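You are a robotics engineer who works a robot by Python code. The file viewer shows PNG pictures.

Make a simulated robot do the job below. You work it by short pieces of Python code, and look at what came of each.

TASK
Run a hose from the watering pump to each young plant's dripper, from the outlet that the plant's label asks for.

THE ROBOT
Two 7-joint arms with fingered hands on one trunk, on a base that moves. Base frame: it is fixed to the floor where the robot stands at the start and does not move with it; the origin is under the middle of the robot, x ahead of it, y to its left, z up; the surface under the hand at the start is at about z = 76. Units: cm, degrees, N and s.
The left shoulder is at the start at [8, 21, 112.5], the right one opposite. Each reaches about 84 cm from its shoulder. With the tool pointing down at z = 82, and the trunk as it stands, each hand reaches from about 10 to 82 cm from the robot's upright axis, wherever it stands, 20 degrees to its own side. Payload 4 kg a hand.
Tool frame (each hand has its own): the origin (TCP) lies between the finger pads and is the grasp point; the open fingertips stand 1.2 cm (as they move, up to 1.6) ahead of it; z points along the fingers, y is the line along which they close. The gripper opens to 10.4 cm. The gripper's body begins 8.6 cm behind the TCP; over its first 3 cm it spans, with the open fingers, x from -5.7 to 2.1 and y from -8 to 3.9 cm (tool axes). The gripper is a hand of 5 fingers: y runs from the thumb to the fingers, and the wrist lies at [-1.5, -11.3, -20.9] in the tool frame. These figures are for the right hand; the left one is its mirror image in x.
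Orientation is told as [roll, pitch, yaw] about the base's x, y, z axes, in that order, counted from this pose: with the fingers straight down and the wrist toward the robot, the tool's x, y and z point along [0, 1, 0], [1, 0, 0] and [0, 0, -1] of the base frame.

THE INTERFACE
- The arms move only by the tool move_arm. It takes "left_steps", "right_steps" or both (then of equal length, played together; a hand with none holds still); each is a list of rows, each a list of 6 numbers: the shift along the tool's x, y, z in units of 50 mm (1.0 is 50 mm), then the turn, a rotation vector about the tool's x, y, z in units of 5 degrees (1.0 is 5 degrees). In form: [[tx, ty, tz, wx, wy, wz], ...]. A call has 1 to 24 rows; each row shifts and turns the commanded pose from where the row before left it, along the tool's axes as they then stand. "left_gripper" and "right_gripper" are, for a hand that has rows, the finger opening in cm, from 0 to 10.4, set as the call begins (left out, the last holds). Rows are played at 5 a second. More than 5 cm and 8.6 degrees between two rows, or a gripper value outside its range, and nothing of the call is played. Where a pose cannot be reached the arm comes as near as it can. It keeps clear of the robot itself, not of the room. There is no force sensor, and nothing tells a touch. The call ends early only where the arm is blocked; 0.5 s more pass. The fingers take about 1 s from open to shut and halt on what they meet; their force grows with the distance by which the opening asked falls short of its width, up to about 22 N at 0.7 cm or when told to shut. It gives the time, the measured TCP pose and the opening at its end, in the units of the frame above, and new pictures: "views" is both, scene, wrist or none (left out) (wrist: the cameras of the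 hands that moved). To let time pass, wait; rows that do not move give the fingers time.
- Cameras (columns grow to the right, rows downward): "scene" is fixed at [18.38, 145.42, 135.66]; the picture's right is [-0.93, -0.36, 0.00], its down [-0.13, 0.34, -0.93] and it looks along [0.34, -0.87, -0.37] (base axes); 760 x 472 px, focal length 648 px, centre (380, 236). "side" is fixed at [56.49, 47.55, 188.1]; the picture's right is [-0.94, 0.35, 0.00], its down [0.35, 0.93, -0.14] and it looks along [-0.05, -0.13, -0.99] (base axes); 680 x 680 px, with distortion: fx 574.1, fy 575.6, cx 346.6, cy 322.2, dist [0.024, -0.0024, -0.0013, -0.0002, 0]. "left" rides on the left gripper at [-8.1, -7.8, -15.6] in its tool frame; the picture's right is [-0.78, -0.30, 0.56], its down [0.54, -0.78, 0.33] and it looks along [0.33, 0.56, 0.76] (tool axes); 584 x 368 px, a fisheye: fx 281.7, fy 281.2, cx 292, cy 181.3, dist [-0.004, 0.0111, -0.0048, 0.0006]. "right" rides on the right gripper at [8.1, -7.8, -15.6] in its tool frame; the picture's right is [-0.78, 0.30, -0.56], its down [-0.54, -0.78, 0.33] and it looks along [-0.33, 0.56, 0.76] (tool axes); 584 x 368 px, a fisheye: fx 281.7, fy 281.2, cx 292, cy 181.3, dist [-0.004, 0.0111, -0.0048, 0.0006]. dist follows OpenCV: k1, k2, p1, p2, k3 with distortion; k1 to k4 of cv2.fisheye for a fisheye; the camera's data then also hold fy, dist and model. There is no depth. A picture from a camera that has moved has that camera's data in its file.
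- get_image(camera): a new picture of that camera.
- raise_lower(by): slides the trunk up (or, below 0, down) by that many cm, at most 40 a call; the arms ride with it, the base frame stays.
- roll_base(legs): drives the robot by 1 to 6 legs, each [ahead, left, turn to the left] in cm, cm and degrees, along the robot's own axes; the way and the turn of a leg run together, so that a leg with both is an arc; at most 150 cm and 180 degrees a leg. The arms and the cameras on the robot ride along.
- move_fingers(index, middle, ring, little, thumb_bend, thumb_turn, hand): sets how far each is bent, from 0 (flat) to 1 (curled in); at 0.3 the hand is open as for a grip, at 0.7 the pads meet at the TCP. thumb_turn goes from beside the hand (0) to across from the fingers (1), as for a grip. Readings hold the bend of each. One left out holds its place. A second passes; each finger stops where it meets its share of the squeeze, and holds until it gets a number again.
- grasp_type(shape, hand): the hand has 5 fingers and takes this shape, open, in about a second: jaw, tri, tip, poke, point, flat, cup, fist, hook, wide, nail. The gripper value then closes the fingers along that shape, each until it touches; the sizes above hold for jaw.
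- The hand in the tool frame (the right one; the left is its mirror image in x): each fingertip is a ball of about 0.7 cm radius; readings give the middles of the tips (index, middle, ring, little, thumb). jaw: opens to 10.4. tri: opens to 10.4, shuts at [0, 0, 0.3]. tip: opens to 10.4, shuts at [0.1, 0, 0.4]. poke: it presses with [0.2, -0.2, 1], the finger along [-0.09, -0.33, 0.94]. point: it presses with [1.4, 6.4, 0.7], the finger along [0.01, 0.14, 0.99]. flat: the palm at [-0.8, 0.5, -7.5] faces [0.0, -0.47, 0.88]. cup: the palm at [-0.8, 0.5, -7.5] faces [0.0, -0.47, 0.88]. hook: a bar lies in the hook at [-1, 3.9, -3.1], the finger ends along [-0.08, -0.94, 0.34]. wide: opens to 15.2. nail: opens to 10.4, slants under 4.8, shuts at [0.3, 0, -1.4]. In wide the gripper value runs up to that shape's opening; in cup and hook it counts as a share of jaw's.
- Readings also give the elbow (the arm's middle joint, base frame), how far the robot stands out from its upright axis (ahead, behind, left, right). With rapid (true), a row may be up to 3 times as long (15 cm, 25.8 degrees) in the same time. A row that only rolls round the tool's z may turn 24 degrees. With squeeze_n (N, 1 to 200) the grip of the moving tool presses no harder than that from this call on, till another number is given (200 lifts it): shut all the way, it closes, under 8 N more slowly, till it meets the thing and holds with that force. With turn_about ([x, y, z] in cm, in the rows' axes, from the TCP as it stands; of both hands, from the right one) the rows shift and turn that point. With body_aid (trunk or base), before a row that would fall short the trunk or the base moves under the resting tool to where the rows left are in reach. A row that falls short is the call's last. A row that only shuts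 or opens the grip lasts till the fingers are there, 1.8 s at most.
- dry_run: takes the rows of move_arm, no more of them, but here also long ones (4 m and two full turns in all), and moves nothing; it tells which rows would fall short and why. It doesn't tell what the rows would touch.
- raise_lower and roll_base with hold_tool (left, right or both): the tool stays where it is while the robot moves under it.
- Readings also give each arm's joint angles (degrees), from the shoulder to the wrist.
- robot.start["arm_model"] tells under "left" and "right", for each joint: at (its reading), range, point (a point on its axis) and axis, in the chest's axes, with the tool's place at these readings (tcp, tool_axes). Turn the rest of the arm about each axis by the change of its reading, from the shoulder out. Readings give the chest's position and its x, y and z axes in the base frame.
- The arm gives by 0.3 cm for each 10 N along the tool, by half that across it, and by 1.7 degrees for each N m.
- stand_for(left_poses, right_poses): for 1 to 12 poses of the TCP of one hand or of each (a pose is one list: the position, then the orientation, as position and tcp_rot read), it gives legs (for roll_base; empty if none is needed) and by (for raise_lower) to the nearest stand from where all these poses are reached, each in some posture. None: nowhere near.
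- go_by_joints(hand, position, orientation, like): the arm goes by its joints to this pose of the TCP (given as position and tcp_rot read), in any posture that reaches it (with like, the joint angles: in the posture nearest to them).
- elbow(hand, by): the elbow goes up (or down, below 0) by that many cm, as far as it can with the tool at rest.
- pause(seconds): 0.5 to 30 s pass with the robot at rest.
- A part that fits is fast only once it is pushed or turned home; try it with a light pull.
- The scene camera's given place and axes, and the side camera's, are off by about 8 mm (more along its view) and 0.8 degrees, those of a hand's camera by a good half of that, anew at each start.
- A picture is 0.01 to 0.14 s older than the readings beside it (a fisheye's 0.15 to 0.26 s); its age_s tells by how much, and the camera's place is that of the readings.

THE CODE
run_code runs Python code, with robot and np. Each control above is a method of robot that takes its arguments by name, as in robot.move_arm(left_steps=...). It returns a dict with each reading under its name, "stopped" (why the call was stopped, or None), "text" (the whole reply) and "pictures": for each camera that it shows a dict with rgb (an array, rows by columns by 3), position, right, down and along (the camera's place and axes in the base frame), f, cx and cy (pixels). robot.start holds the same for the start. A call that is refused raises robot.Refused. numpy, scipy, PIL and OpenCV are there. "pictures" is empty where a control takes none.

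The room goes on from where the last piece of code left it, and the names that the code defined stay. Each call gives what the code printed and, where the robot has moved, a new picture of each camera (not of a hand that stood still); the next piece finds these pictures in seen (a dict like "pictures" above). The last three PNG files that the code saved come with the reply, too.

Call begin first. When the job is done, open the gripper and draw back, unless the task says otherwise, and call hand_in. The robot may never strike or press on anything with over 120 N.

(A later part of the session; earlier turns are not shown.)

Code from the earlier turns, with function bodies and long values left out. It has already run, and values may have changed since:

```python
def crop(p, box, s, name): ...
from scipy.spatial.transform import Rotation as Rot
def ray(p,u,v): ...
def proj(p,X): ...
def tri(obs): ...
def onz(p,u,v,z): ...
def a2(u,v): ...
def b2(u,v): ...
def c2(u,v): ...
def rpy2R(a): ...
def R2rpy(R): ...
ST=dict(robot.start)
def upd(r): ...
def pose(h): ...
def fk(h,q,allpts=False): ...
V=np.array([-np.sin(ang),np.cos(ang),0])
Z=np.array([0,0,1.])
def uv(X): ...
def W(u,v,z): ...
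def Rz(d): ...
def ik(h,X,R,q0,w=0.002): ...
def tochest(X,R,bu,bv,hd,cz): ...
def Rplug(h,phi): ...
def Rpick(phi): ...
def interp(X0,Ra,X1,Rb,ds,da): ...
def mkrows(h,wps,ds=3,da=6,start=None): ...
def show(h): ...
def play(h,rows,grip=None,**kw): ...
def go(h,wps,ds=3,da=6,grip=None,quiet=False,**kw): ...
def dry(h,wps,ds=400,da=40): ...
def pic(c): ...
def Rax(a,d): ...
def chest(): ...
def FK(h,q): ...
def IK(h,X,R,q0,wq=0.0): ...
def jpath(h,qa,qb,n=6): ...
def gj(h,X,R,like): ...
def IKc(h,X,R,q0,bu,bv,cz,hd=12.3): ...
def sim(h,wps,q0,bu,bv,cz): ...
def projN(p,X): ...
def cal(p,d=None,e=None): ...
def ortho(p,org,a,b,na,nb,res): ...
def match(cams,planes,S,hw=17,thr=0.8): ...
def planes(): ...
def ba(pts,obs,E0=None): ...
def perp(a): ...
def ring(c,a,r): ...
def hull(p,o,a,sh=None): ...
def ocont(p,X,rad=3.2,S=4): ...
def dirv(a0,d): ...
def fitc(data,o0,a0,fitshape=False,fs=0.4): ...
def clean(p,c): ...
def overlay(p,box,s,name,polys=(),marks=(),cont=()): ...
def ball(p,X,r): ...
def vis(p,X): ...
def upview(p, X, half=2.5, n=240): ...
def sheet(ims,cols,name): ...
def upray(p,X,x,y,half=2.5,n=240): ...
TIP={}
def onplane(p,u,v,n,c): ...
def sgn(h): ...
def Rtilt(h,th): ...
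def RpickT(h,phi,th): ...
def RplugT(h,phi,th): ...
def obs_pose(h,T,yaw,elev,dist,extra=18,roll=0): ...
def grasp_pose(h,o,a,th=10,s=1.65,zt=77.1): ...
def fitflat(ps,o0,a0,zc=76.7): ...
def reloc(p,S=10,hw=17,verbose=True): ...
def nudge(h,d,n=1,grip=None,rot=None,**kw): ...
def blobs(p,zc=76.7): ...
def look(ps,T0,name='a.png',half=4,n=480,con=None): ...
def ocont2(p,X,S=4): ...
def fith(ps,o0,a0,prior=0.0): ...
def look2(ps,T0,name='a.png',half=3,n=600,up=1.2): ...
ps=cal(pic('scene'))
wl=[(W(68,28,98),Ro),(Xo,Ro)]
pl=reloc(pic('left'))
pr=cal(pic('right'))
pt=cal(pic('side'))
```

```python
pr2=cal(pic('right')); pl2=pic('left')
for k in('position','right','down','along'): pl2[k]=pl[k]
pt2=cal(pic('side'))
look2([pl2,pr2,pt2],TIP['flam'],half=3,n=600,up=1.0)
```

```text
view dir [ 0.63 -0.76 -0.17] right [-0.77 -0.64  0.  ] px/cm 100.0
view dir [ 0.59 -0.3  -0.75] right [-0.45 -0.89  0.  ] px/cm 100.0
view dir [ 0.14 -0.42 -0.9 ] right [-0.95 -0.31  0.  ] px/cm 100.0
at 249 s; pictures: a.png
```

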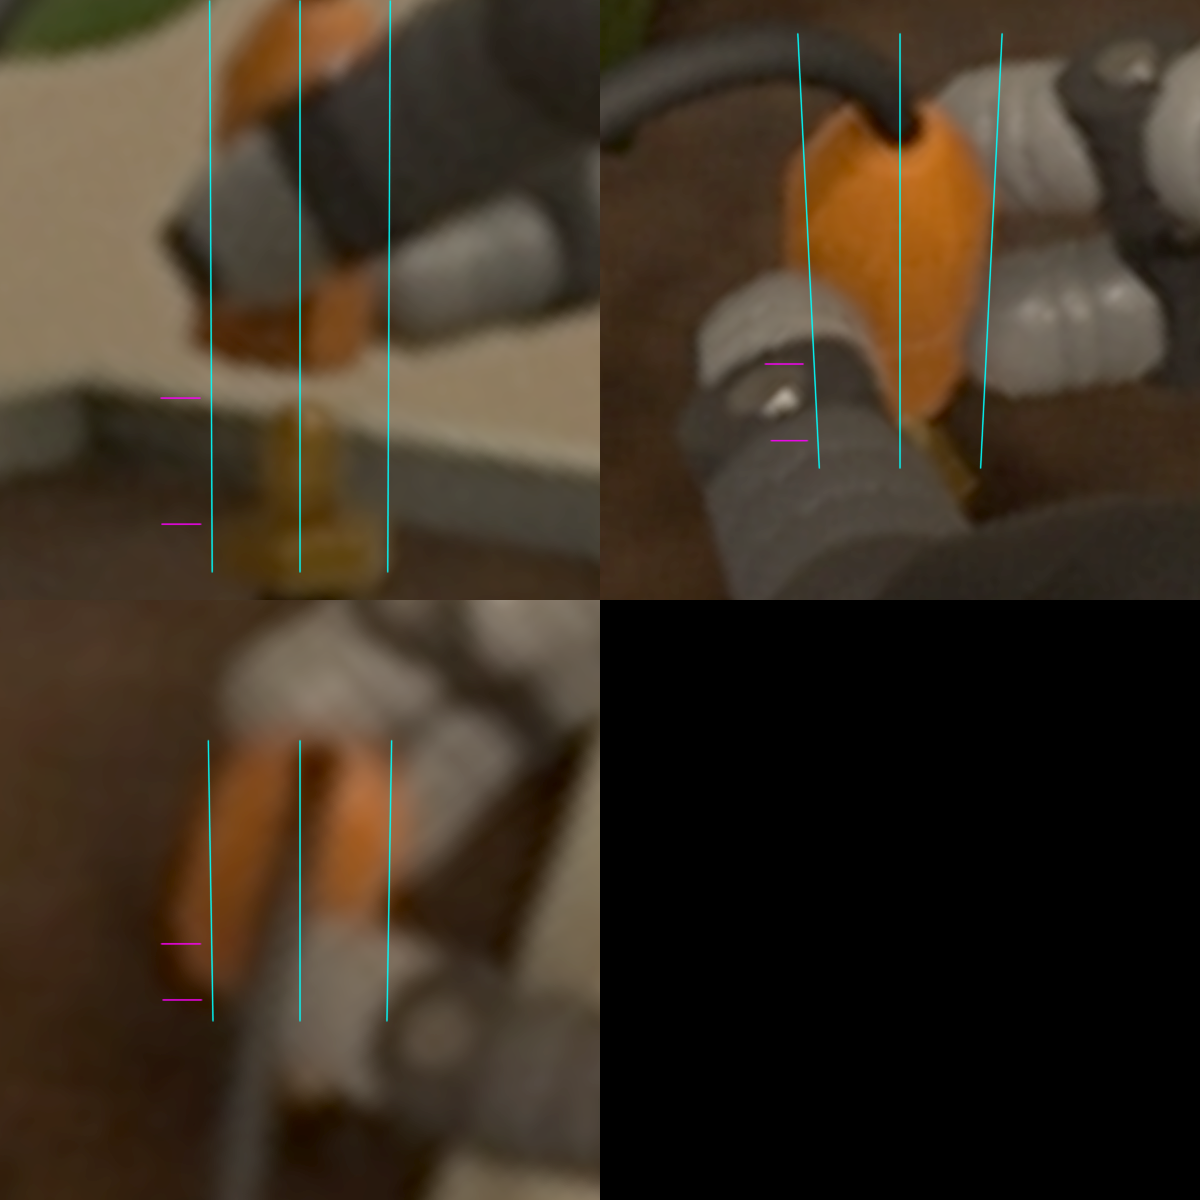

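```python
X,R=pose('right')
R1=Rot.from_rotvec(np.radians(W(2,9,0))).as_matrix()@R
X1=X+W(-0.16,0.03,-0.05)
rows=mkrows('right',[(X1,R1),(X1-0.5*Z,R1)],ds=0.26,da=4.7); print(len(rows))
play('right',rows); show('right'); print(ST['right_fingertips'])
pl=reloc(pic('left')); pr=cal(pic('right')); pt=cal(pic('side'))
look2([pl,pr,pt],TIP['flam'],half=3,n=600,up=1.0)
```

```text
4
right uvz [ 79.41 -10.98  91.81] rpy [57.6, 5.9, -70.9] gap 1.22 q [-30.8, 48.8, 52.0, 92.9, -41.3, -58.6, 72.6] elb [39.13 12.59 86.77] t 250.5
[[0.92, 1.25, 0.39], [-1.06, 1.22, 0.45], [-2.49, -0.48, -6.56], [-3.66, -0.47, -7.04], [-0.07, -1.44, 0.21]]
reloc n 58 res 0.07 tcp true-read [-0.25 -0.04  0.13] rot [0.06 0.05 0.15]
view dir [ 0.63 -0.76 -0.17] right [-0.77 -0.64  0.  ] px/cm 100.0
view dir [ 0.5  -0.27 -0.83] right [-0.47 -0.88  0.  ] px/cm 100.0
view dir [ 0.14 -0.42 -0.9 ] right [-0.95 -0.31  0.  ] px/cm 100.0
at 251 s; pictures: scene, right, side, a.png
```

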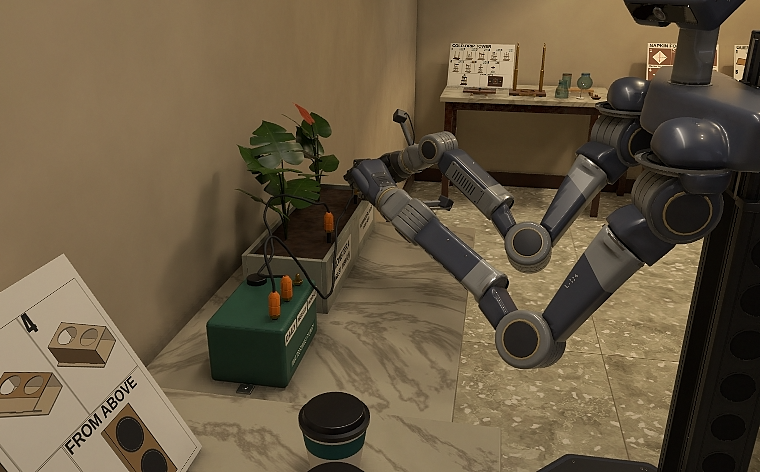

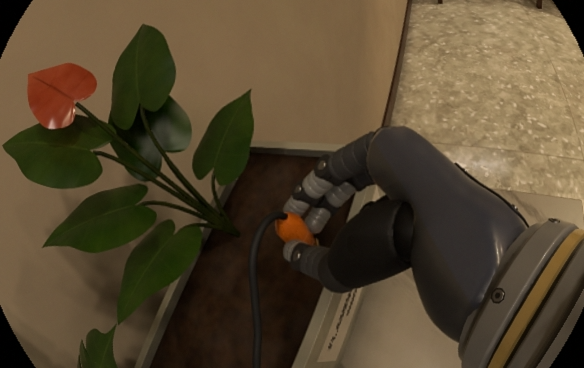

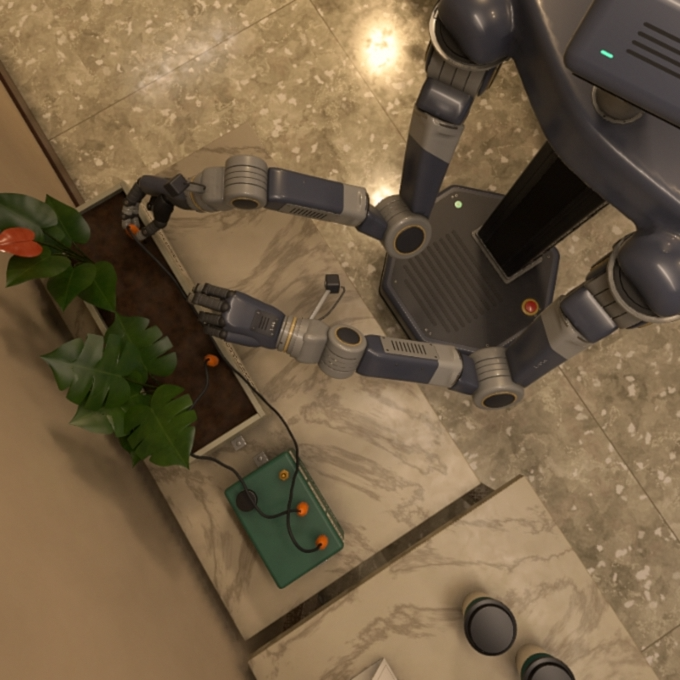

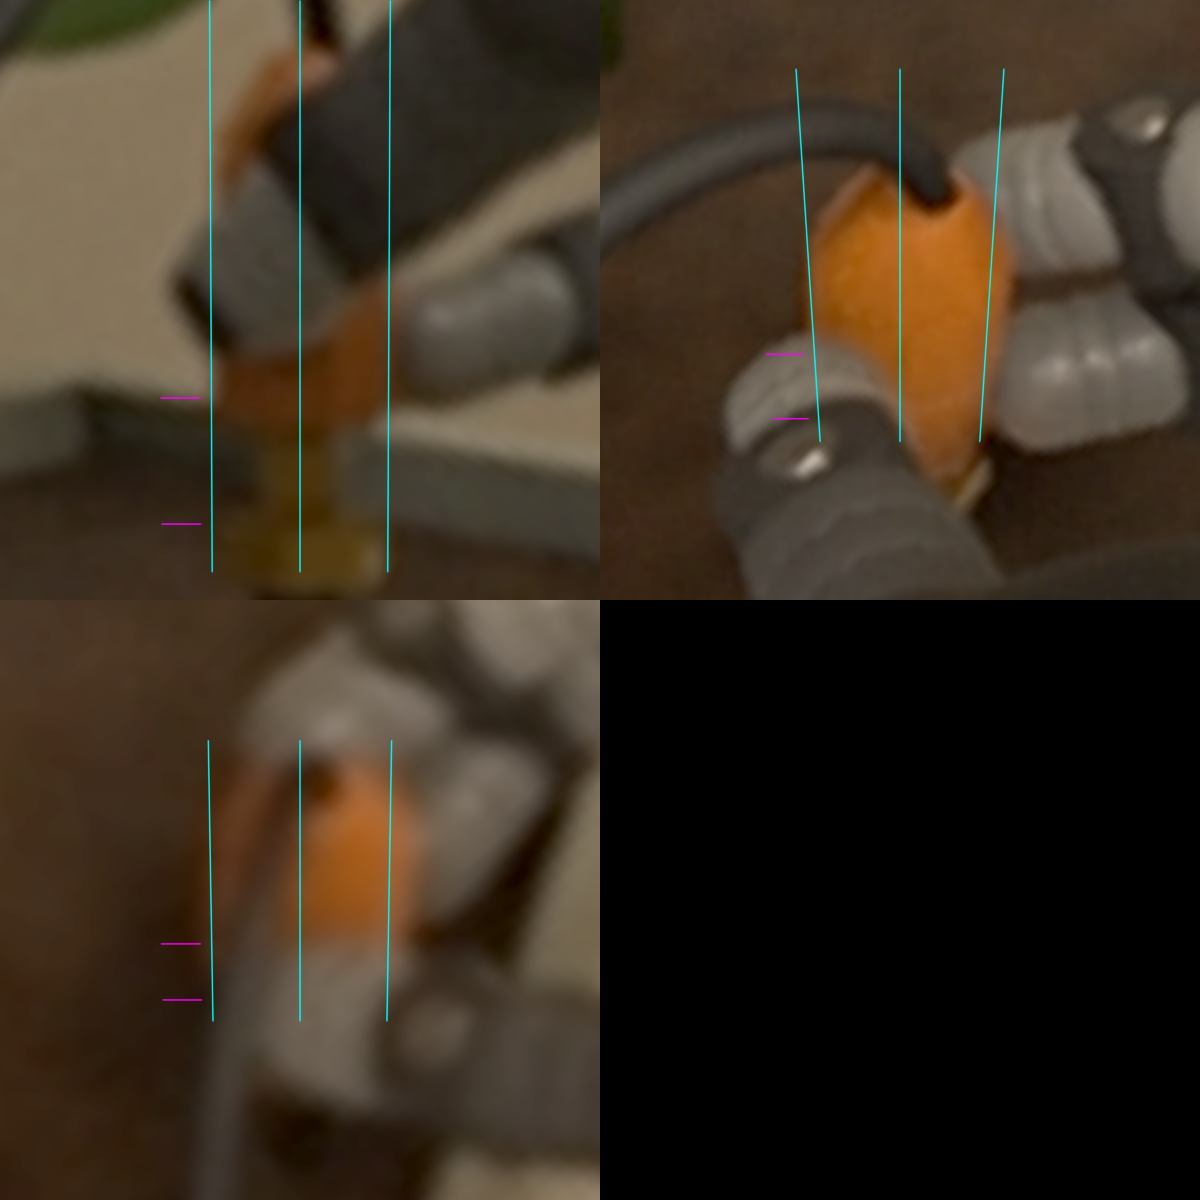

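```python
seq=[]
for d in(W(0.12,0.04,-0.4),W(0.0,0.0,-0.4)):
    nudge('right',d,2); seq.append(reloc(pic('left'),verbose=False)); print(ST['right_fingertips'])
look2(seq+[cal(pic('right')),cal(pic('side'))],TIP['flam'],half=3,n=600,up=0.6)
```

```text
right uvz [ 79.35 -10.95  91.43] rpy [57.9, 5.8, -70.8] gap 1.24 q [-30.9, 48.4, 52.1, 92.6, -41.2, -58.1, 72.9] elb [39.17 12.69 86.72] t 251.2
[[0.92, 1.25, 0.39], [-1.06, 1.22, 0.45], [-2.49, -0.48, -6.56], [-3.66, -0.47, -7.04], [0.02, -1.4, 0.29]]
right uvz [ 79.38 -10.88  91.19] rpy [57.9, 5.8, -70.8] gap 1.22 q [-31.1, 47.9, 52.2, 92.6, -41.1, -57.6, 73.3] elb [39.01 12.53 86.3 ] t 251.7
[[0.92, 1.25, 0.39], [-0.92, 1.25, 0.38], [-2.49, -0.48, -6.56], [-3.66, -0.47, -7.04], [0.01, -1.23, 0.27]]
view dir [ 0.63 -0.75 -0.18] right [-0.77 -0.64  0.  ] px/cm 100.0
view dir [ 0.63 -0.76 -0.18] right [-0.77 -0.64  0.  ] px/cm 100.0
view dir [ 0.5  -0.27 -0.82] right [-0.48 -0.88  0.  ] px/cm 100.0
view dir [ 0.14 -0.42 -0.9 ] right [-0.95 -0.31  0.  ] px/cm 100.0
at 252 s; pictures: scene, right, side, a.png
```

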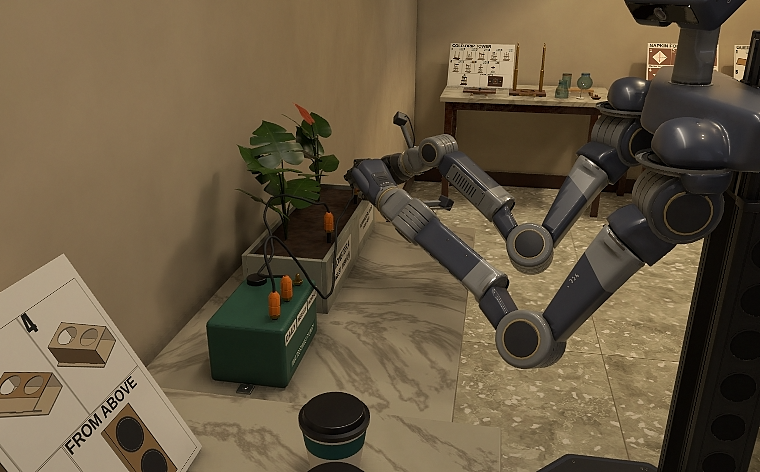

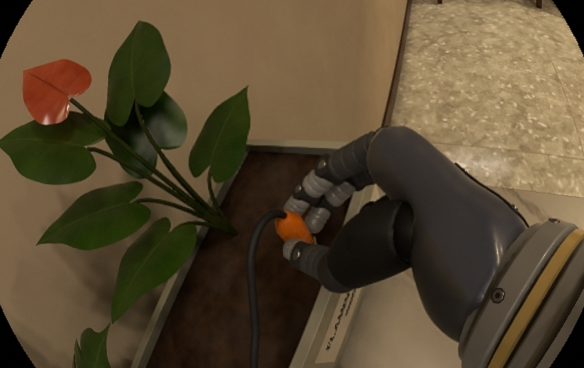

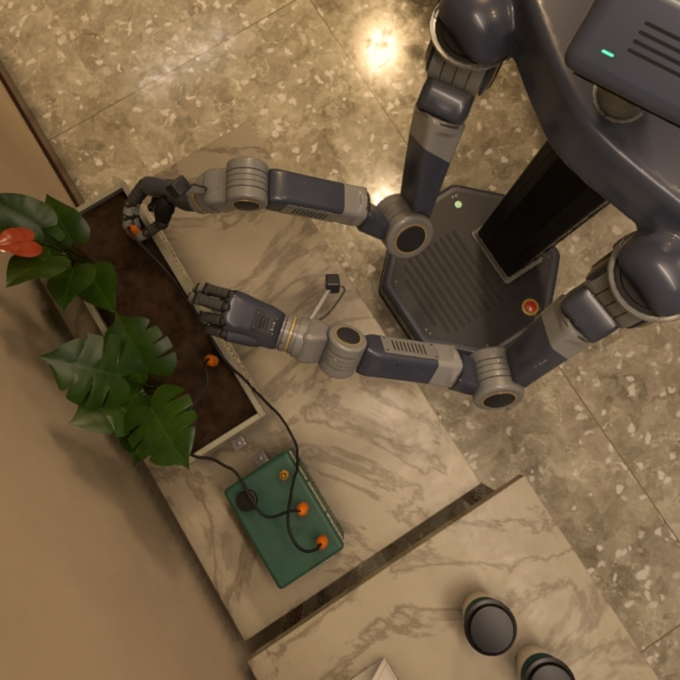

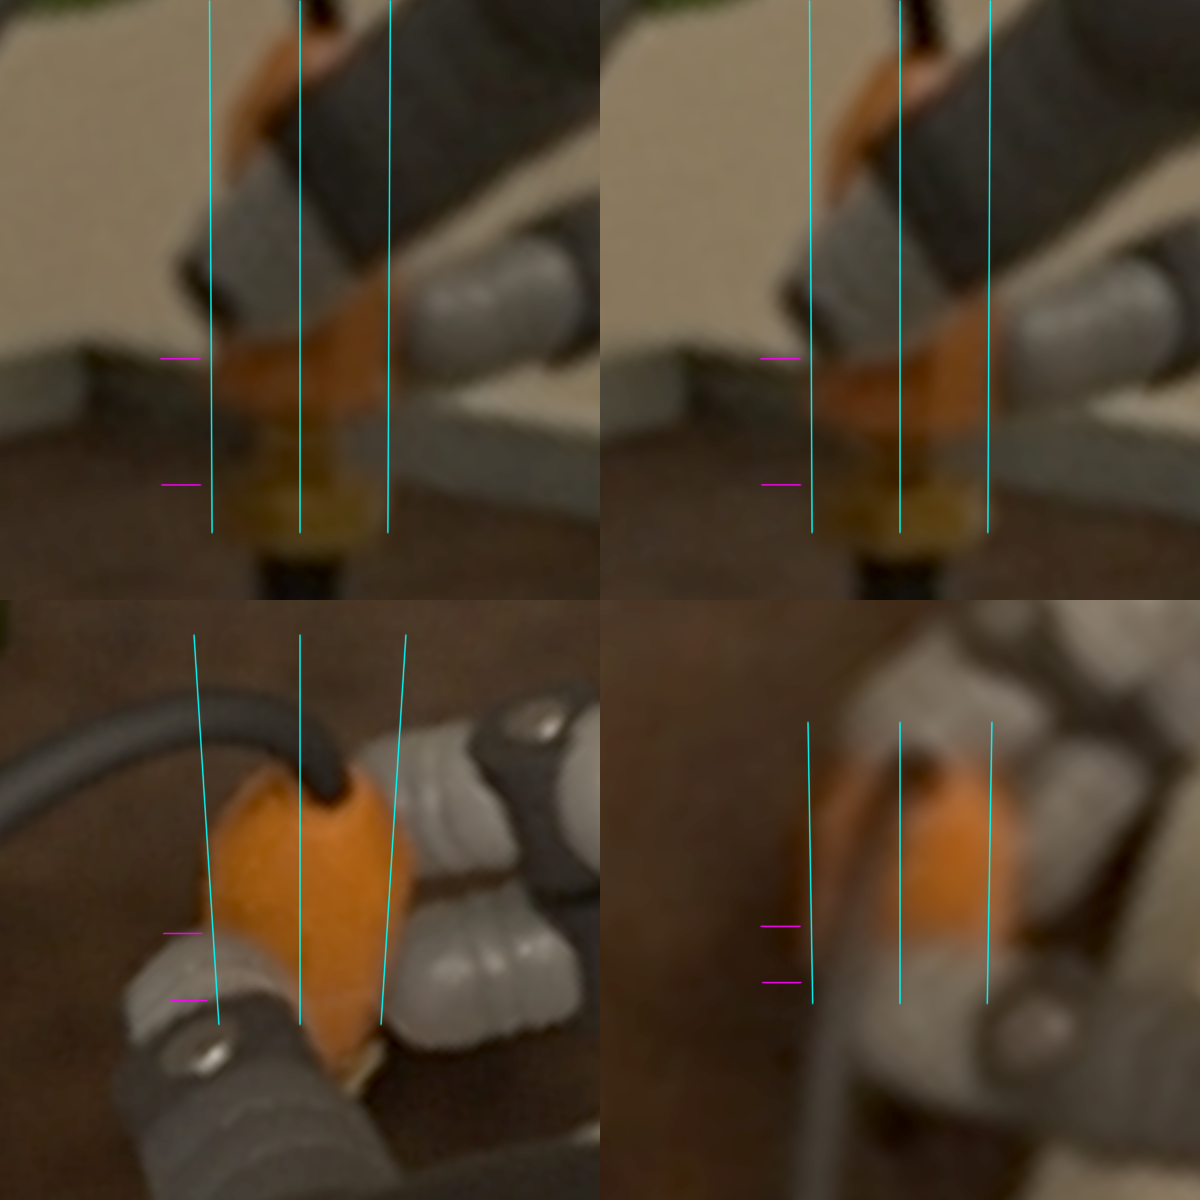

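```python
seq=[]
for d in(W(0.12,0.1,-0.3),W(0.04,0.03,-0.35),W(0,0,-0.3)):
    nudge('right',d,2); seq.append(reloc(pic('left'),verbose=False)); print(ST['right_fingertips'])
look2(seq+[cal(pic('right'))],TIP['flam'],half=3,n=600,up=0.3)
```

```text
right uvz [ 79.39 -10.82  91.16] rpy [58.1, 5.6, -71.0] gap 1.22 q [-31.1, 47.6, 52.3, 92.3, -41.1, -57.1, 73.7] elb [38.64 12.07 86.37] t 252.3
[[0.92, 1.25, 0.39], [-0.9, 1.17, 0.26], [-2.49, -0.48, -6.56], [-3.66, -0.47, -7.04], [0.01, -1.23, 0.27]]
right uvz [ 79.5  -10.75  91.02] rpy [58.2, 5.4, -70.9] gap 1.23 q [-31.2, 47.3, 52.4, 92.1, -41.1, -56.6, 74.1] elb [38.74 12.27 86.26] t 253.0
[[0.92, 1.25, 0.39], [-0.9, 1.17, 0.26], [-2.49, -0.48, -6.56], [-3.66, -0.47, -7.04], [0.01, -1.23, 0.27]]
right uvz [ 79.5  -10.9   90.66] rpy [58.2, 5.4, -70.9] gap 1.24 q [-31.3, 46.9, 52.5, 92.0, -41.0, -56.2, 74.4] elb [38.55 12.51 86.06] t 253.8
[[0.92, 1.25, 0.39], [-0.9, 1.17, 0.26], [-2.49, -0.48, -6.56], [-3.66, -0.47, -7.04], [0.01, -1.23, 0.27]]
view dir [ 0.63 -0.75 -0.19] right [-0.77 -0.64  0.  ] px/cm 100.0
view dir [ 0.63 -0.75 -0.19] right [-0.77 -0.64  0.  ] px/cm 100.0
view dir [ 0.63 -0.75 -0.19] right [-0.77 -0.64  0.  ] px/cm 100.0
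view dir [ 0.5  -0.29 -0.81] right [-0.49 -0.87  0.  ] px/cm 100.0
at 254 s; pictures: scene, right, side, a.png
```

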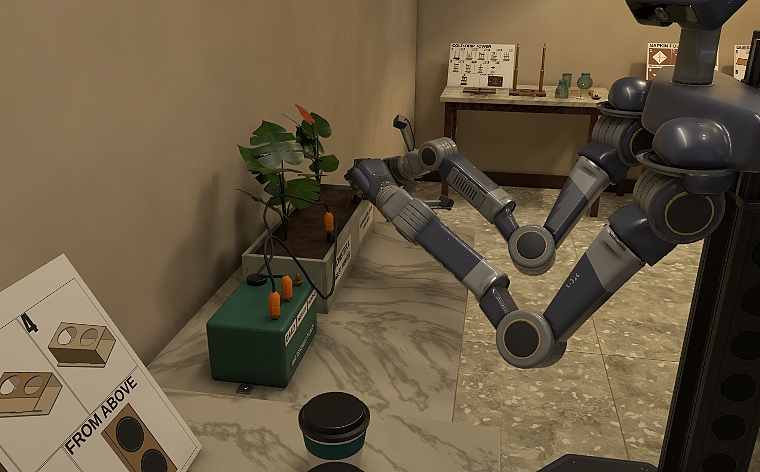

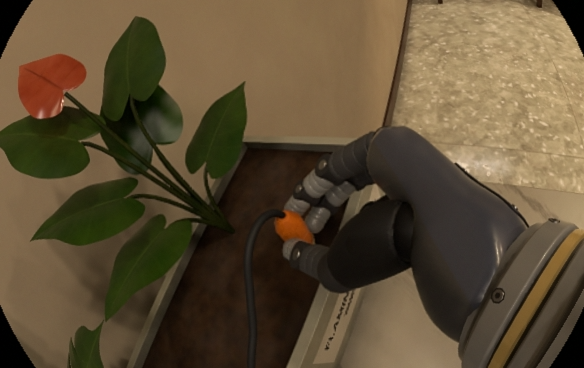

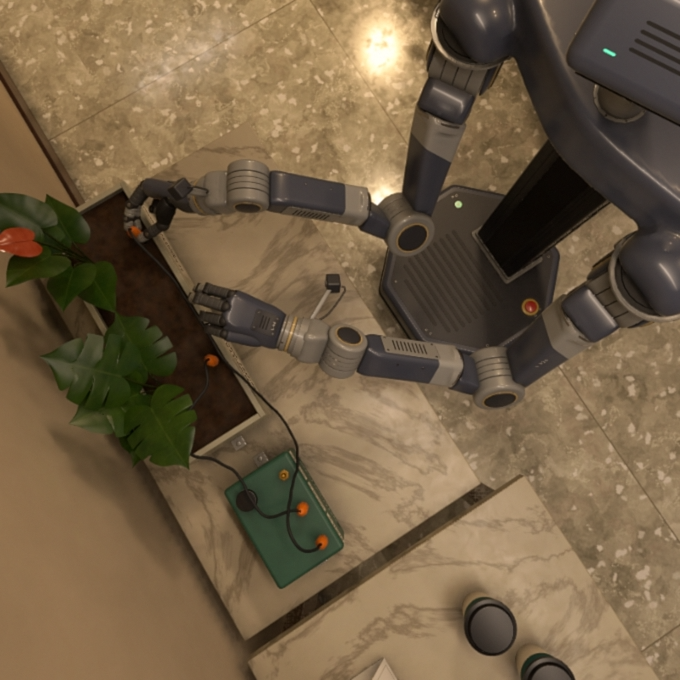

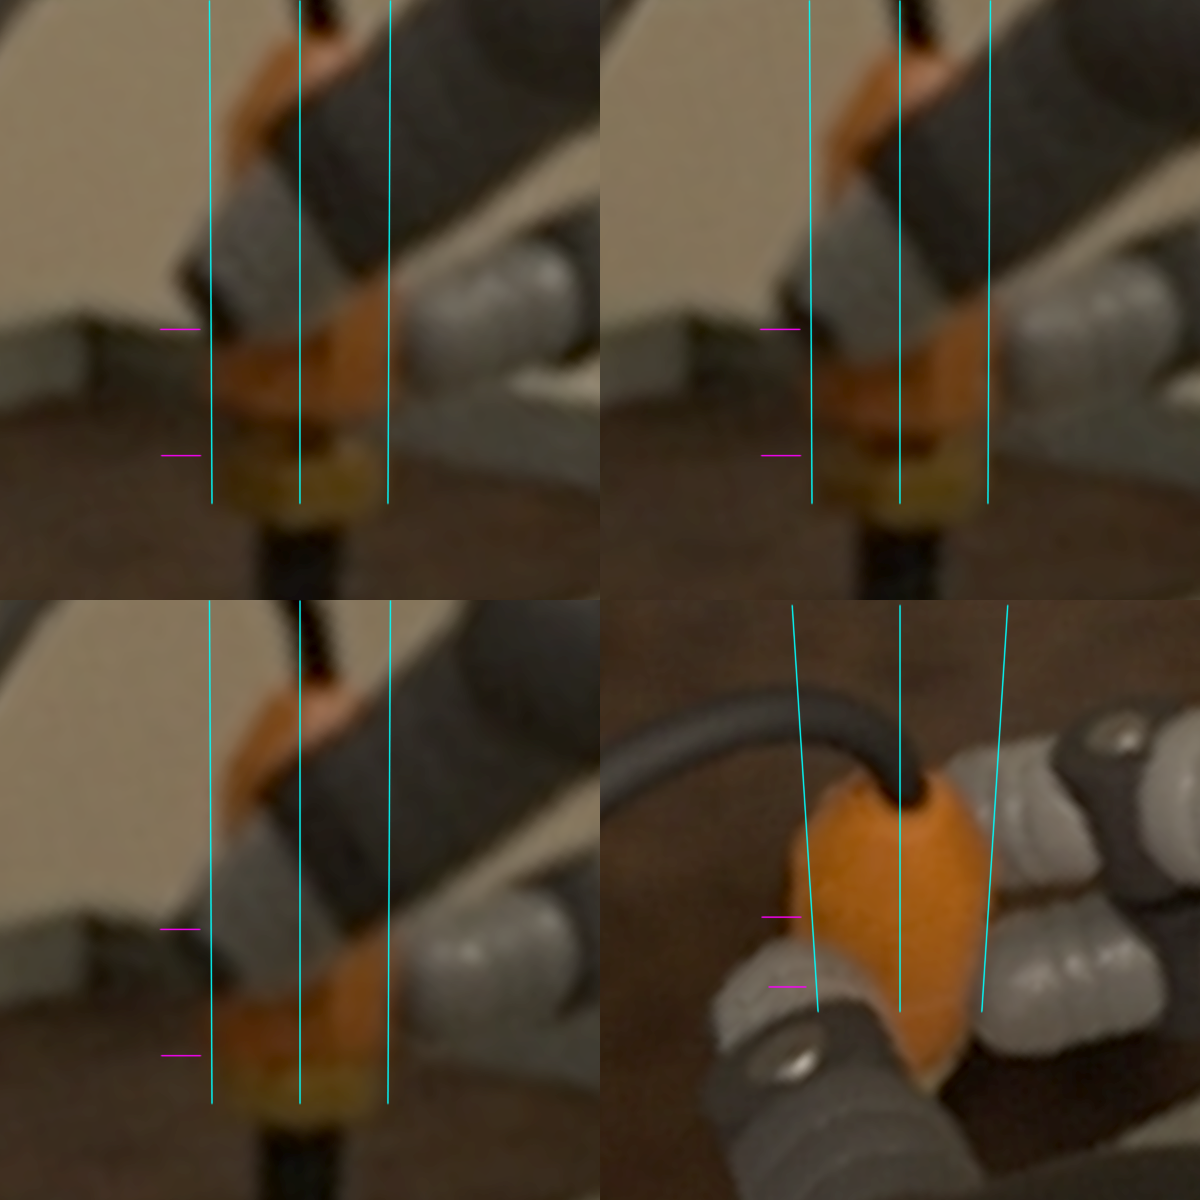

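```python
seq=[]
for d in(W(0.12,0.05,-0.3),W(0,0,0.85),W(0,0,0.45)):
    nudge('right',d,3); seq.append(reloc(pic('left'),verbose=False)); print(ST['right_fingertips'])
look2(seq+[cal(pic('right'))],TIP['flam'],half=3,n=600,up=0.3)
```

```text
right uvz [ 79.51 -10.88  90.63] rpy [58.5, 5.4, -71.0] gap 1.19 q [-31.4, 46.7, 52.6, 91.9, -41.1, -55.8, 74.7] elb [38.29 12.26 86.03] t 254.5
[[0.92, 1.25, 0.39], [-0.9, 1.17, 0.26], [-2.49, -0.48, -6.56], [-3.66, -0.47, -7.04], [0.07, -1.39, 0.16]]
right uvz [ 79.55 -10.88  90.71] rpy [57.7, 5.7, -71.1] gap 1.19 q [-31.1, 47.5, 52.3, 91.8, -41.6, -57.0, 74.3] elb [38.92 12.33 86.21] t 255.3
[[0.92, 1.25, 0.39], [-0.93, 1.18, 0.36], [-2.49, -0.48, -6.56], [-3.66, -0.47, -7.04], [-0.06, -1.36, 0.26]]
right uvz [ 79.5  -10.8   90.83] rpy [57.2, 5.9, -71.0] gap 1.18 q [-31.0, 47.9, 52.2, 91.9, -41.7, -57.7, 73.9] elb [38.94 12.4  86.18] t 256.2
[[0.84, 1.21, 0.39], [-0.93, 1.18, 0.36], [-2.49, -0.48, -6.56], [-3.66, -0.47, -7.04], [-0.33, -1.39, 0.24]]
view dir [ 0.63 -0.75 -0.19] right [-0.77 -0.64  0.  ] px/cm 100.0
view dir [ 0.63 -0.75 -0.19] right [-0.77 -0.64  0.  ] px/cm 100.0
view dir [ 0.63 -0.75 -0.19] right [-0.77 -0.64  0.  ] px/cm 100.0
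view dir [ 0.49 -0.28 -0.83] right [-0.5  -0.87  0.  ] px/cm 100.0
at 256 s; pictures: scene, side, a.png
```

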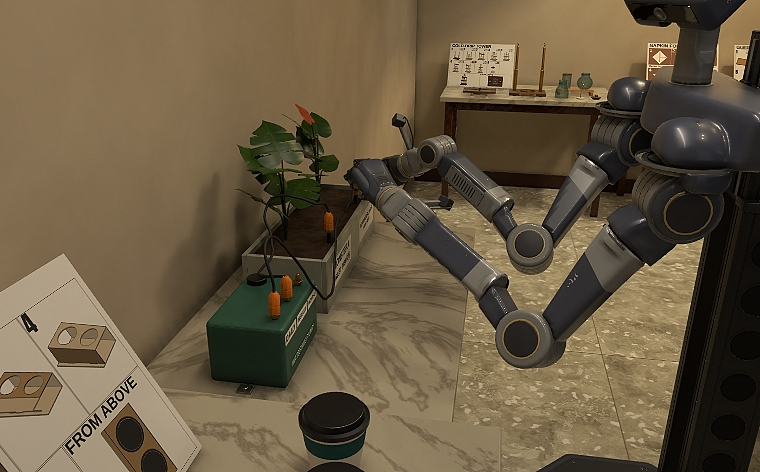

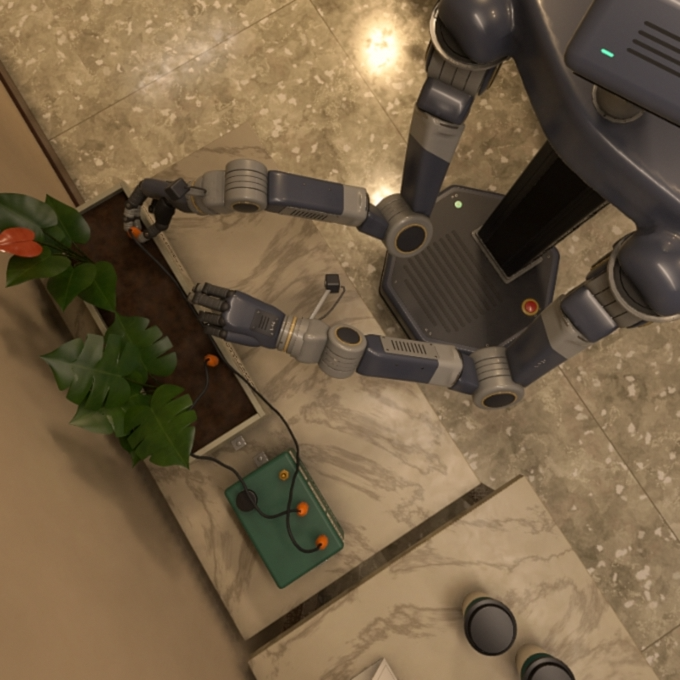

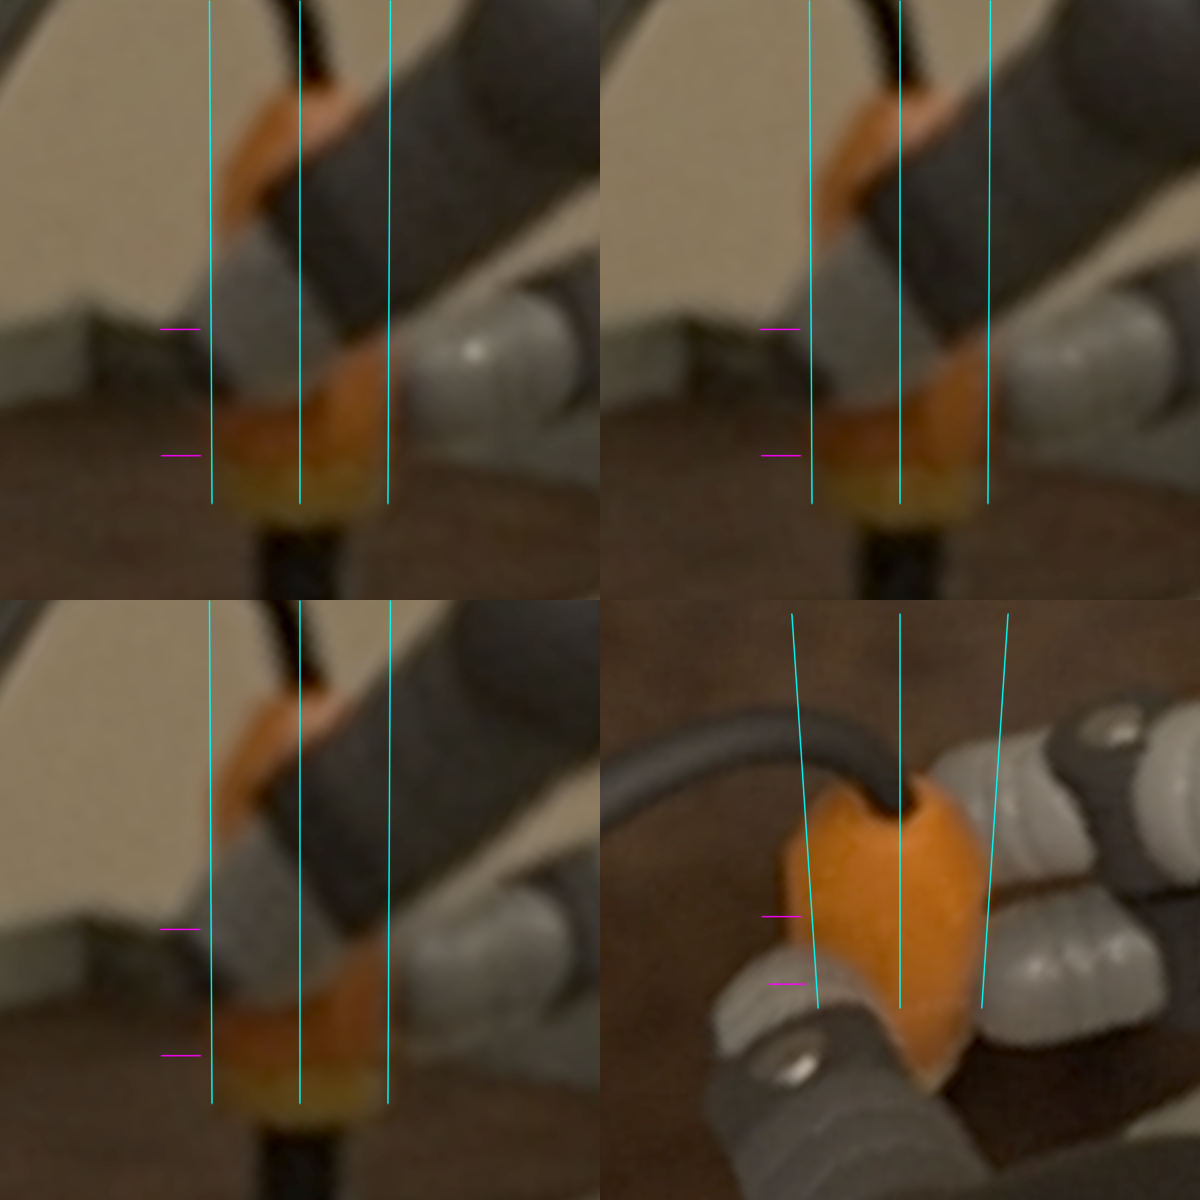

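```python
nudge('right',W(0,0,-0.4),2)
nudge('right',[0,0,0],1,grip=3.3)
X,R=pose('right'); d=-R[:,2]*[1,1,0]; d/=np.linalg.norm(d)
nudge('right',4*d+0.8*Z,5)
nudge('right',4*d+2*Z,4)
pl=reloc(pic('left')); pr=reloc(pic('right'))
look2([pl,pr],TIP['flam'],half=3,n=600,up=0.3)
```

```text
right uvz [ 79.5  -10.79  90.81] rpy [57.7, 5.8, -71.1] gap 1.18 q [-31.1, 47.6, 52.2, 91.9, -41.7, -57.3, 74.2] elb [38.73 12.16 86.31] t 256.8
right uvz [ 79.9  -10.49  90.63] rpy [57.6, 5.9, -70.7] gap 3.31 q [-31.3, 47.6, 52.2, 91.6, -41.4, -57.1, 74.4] elb [39.03 12.5  86.21] t 258.3
right uvz [ 75.87 -11.18  91.21] rpy [57.8, 5.9, -70.8] gap 3.31 q [-33.6, 43.5, 53.6, 101.2, -37.3, -61.9, 70.5] elb [37.11 12.31 84.89] t 259.7
right uvz [ 71.87 -12.06  93.21] rpy [57.8, 5.8, -70.7] gap 3.31 q [-35.0, 42.8, 55.0, 110.2, -34.8, -68.1, 65.1] elb [36.49 12.43 84.75] t 260.9
reloc n 59 res 0.05 tcp true-read [-0.11 -0.    0.1 ] rot [0.01 0.05 0.01]
few 0
view dir [ 0.63 -0.76 -0.19] right [-0.77 -0.64  0.  ] px/cm 100.0
view dir [ 0.67 -0.17 -0.72] right [-0.24 -0.97  0.  ] px/cm 100.0
at 261 s; pictures: scene, right, side, a.png
```

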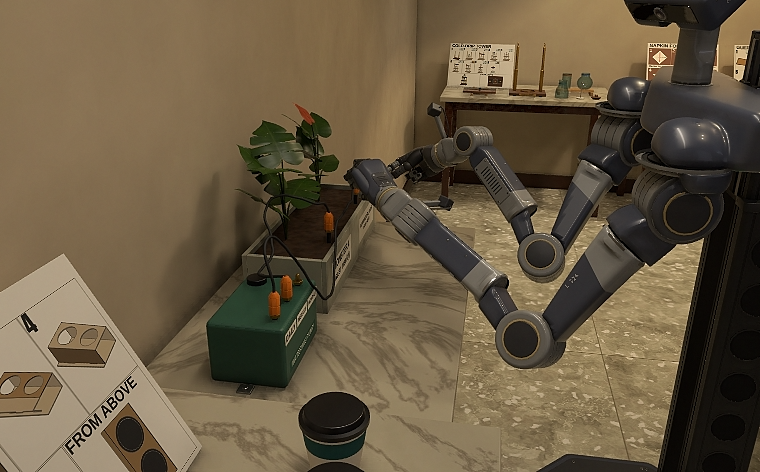

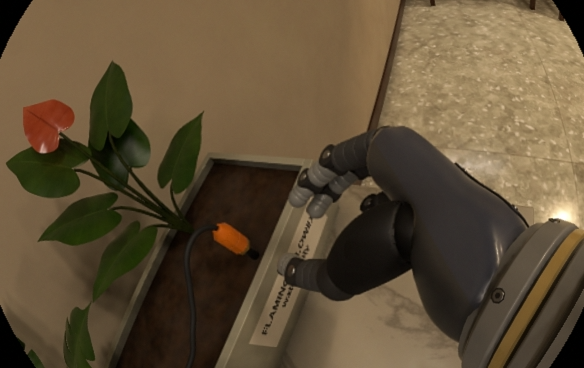

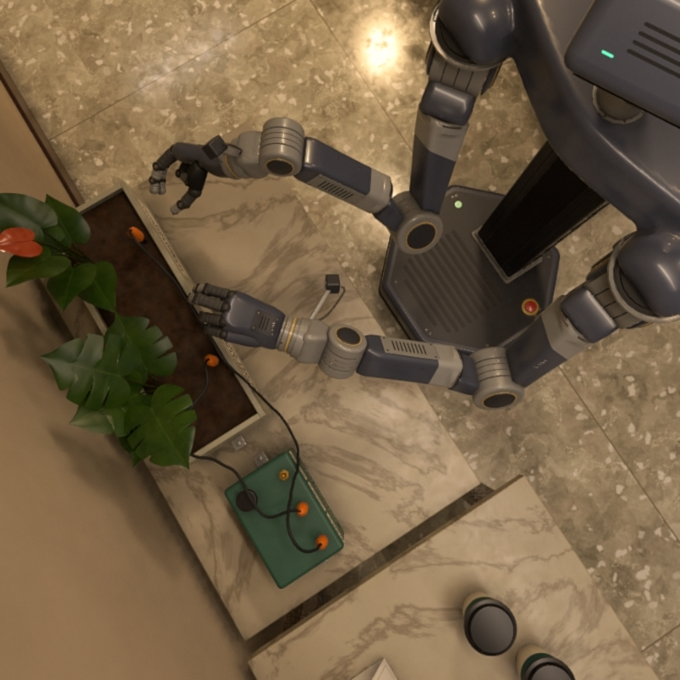

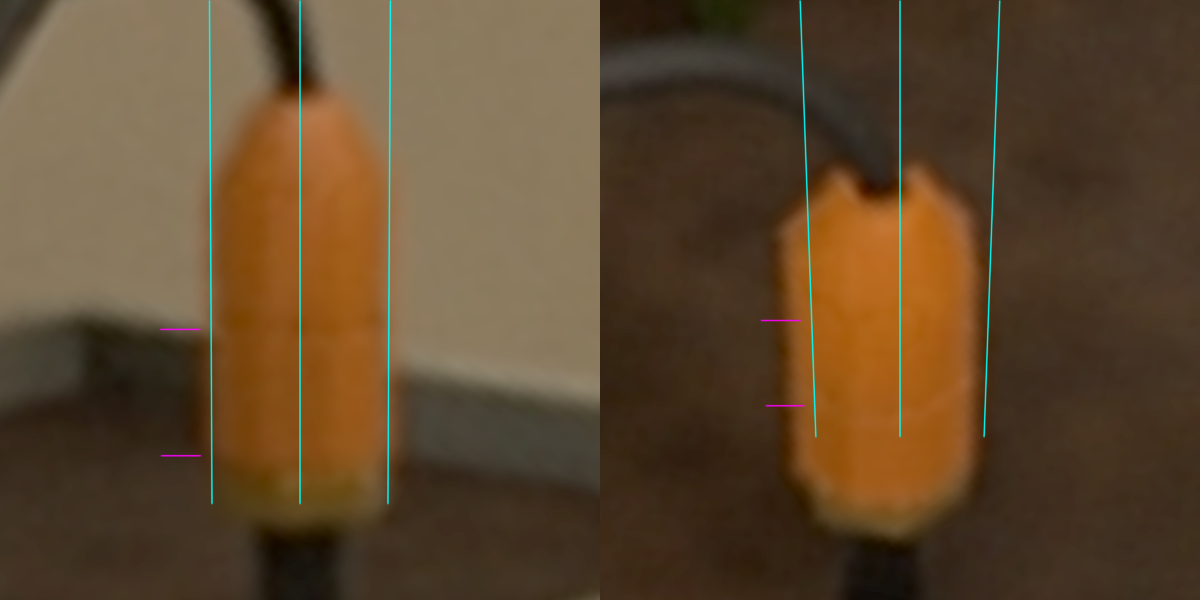

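```python
X,R=pose('right')
wr=[(W(65,-8,96),Rax(V,-30)@Rpick(10))]
r=dry('right',wr,10,10)
if 'every row' in r['text']: go('right',wr)
X,R=pose('left')
Xo,Ro=obs_pose('left',(TIP['daily']+TIP['weekly'])/2-1*Z,-15,6,30); print(uv(Xo))
wl=[(W(68,22,98),R),(W(67,45,98),Rz(15)@R),(Xo,Ro)]
r=dry('left',wl,10,10)
sim('left',[pose('left')]+wl,ST['left_joint angles'],13.7,20.9,107.7)
```

```text
every row is in reach
right fingertips at the last pose, as now bent (base frame): [[67.0, 7.7, 96.8], [67.7, 6.2, 97.0], [62.9, 2.9, 100.9], [62.8, 1.7, 101.4], [63.5, 5.3, 94.7]]
right uvz [64.96 -8.04 96.12] rpy [-5.8, -29.5, 23.7] gap 3.31 q [-1.2, 37.1, 31.6, 121.0, 19.5, -97.0, -33.9] elb [38.05  1.18 82.59] t 264.8
   err [-0.04 -0.04  0.12] [-0.06 -0.03 -0.15]
[70.7  58.31 91.9 ]
every row is in reach
left fingertips at the last pose, as now bent (base frame): [[57.9, 71.2, 93.3], [58.0, 72.8, 93.3], [51.7, 74.8, 93.5], [51.2, 75.9, 93.6], [56.5, 72.0, 90.1]]
    [  4.  41. -41.  78.  76. -15. -46.] [40. 44. 84.]
    [ 30.  25. -39. 104.  79. -39. -48.] 0.0 [31. 49. 80.]
    [ 55.  23. -25. 104.  92. -60. -56.] 0.0 [27. 50. 79.]
    [ 57.  20. -19.  89.  99. -50. -78.] 0.0 [26. 49. 79.]
at 265 s; pictures: scene, right, side
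```

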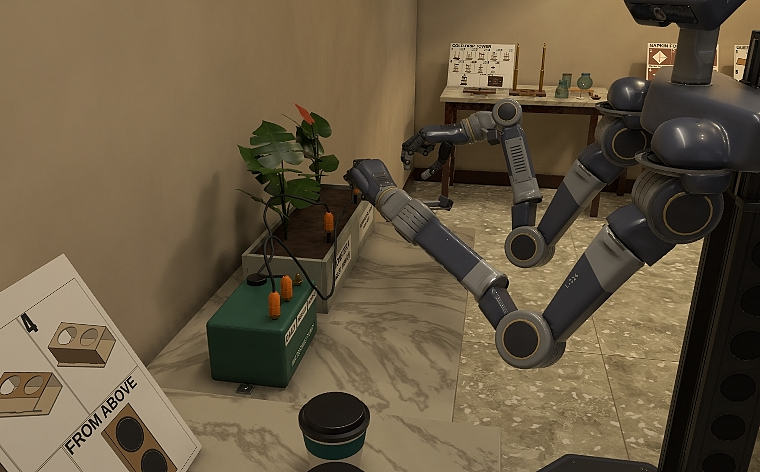

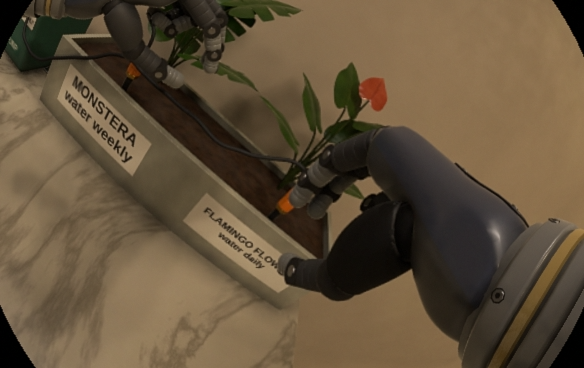

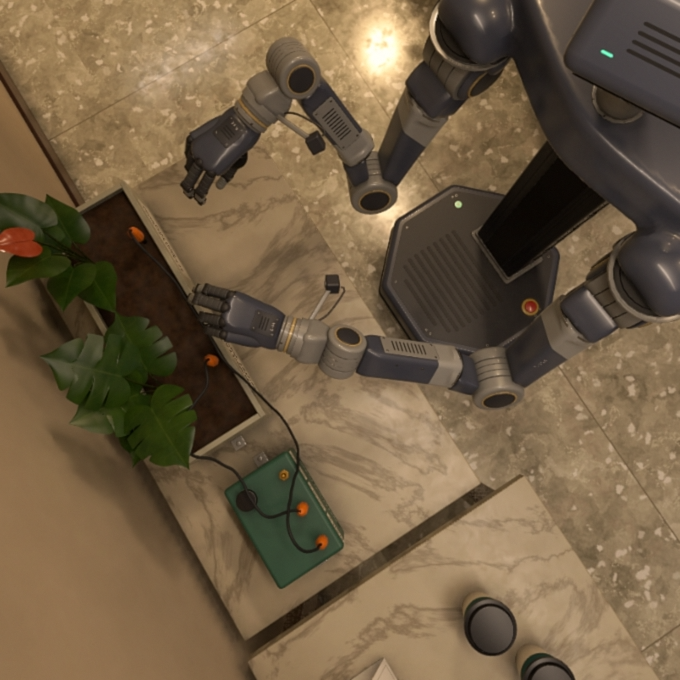

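```python
X,R=pose('left')
Xo,Ro=obs_pose('left',(TIP['daily']+TIP['weekly'])/2-1*Z,-3,6,31); print(uv(Xo))
go('left',[(W(68,24,98),R)])
pm=reloc(pic('left'))
wl=[(W(67,45,98),Rz(20)@R),(Xo,Ro)]
r=dry('left',wl,10,10)
if 'every row' in r['text']: go('left',wl)
pl=reloc(pic('left')); ps=cal(pic('scene'))
ims=[upview(p,TIP[n]+0.3*Z,3,500)[0] for p,n in((pl,'daily'),(pl,'weekly'),(pm,'monst'),(ps,'daily'),(ps,'weekly'),(ps,'monst'))]
sheet(ims,3,'a.png')
```

```text
[67.62 56.06 92.01]
left uvz [68.03 23.95 97.91] rpy [0.4, -62.1, -38.1] gap 1.9 q [32.6, 25.3, -37.9, 104.3, 81.7, -41.9, -49.3] elb [30.36 49.23 79.42] t 266.8
   err [ 0.03 -0.05 -0.09] [-0.1  -0.05 -0.09]
reloc n 194 res 0.06 tcp true-read [-0.35  0.06  0.12] rot [-0.01  0.11  0.1 ]
every row is in reach
left fingertips at the last pose, as now bent (base frame): [[55.4, 68.6, 93.5], [55.2, 70.3, 93.5], [48.6, 70.9, 93.8], [47.9, 71.8, 93.9], [53.8, 69.2, 90.4]]
left uvz [67.78 56.06 92.29] rpy [0.6, -65.9, 8.6] gap 1.9 q [56.3, 6.2, -20.7, 106.1, 85.3, -37.3, -71.3] elb [21.72 43.34 77.48] t 270.3
   err [ 0.15 -0.01  0.28] [ 0.23  0.14 -0.15]
reloc n 99 res 0.12 tcp true-read [-0.18  0.03 -0.05] rot [-0.06 -0.35  0.22]
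at 270 s; pictures: scene, left, side, a.png
```

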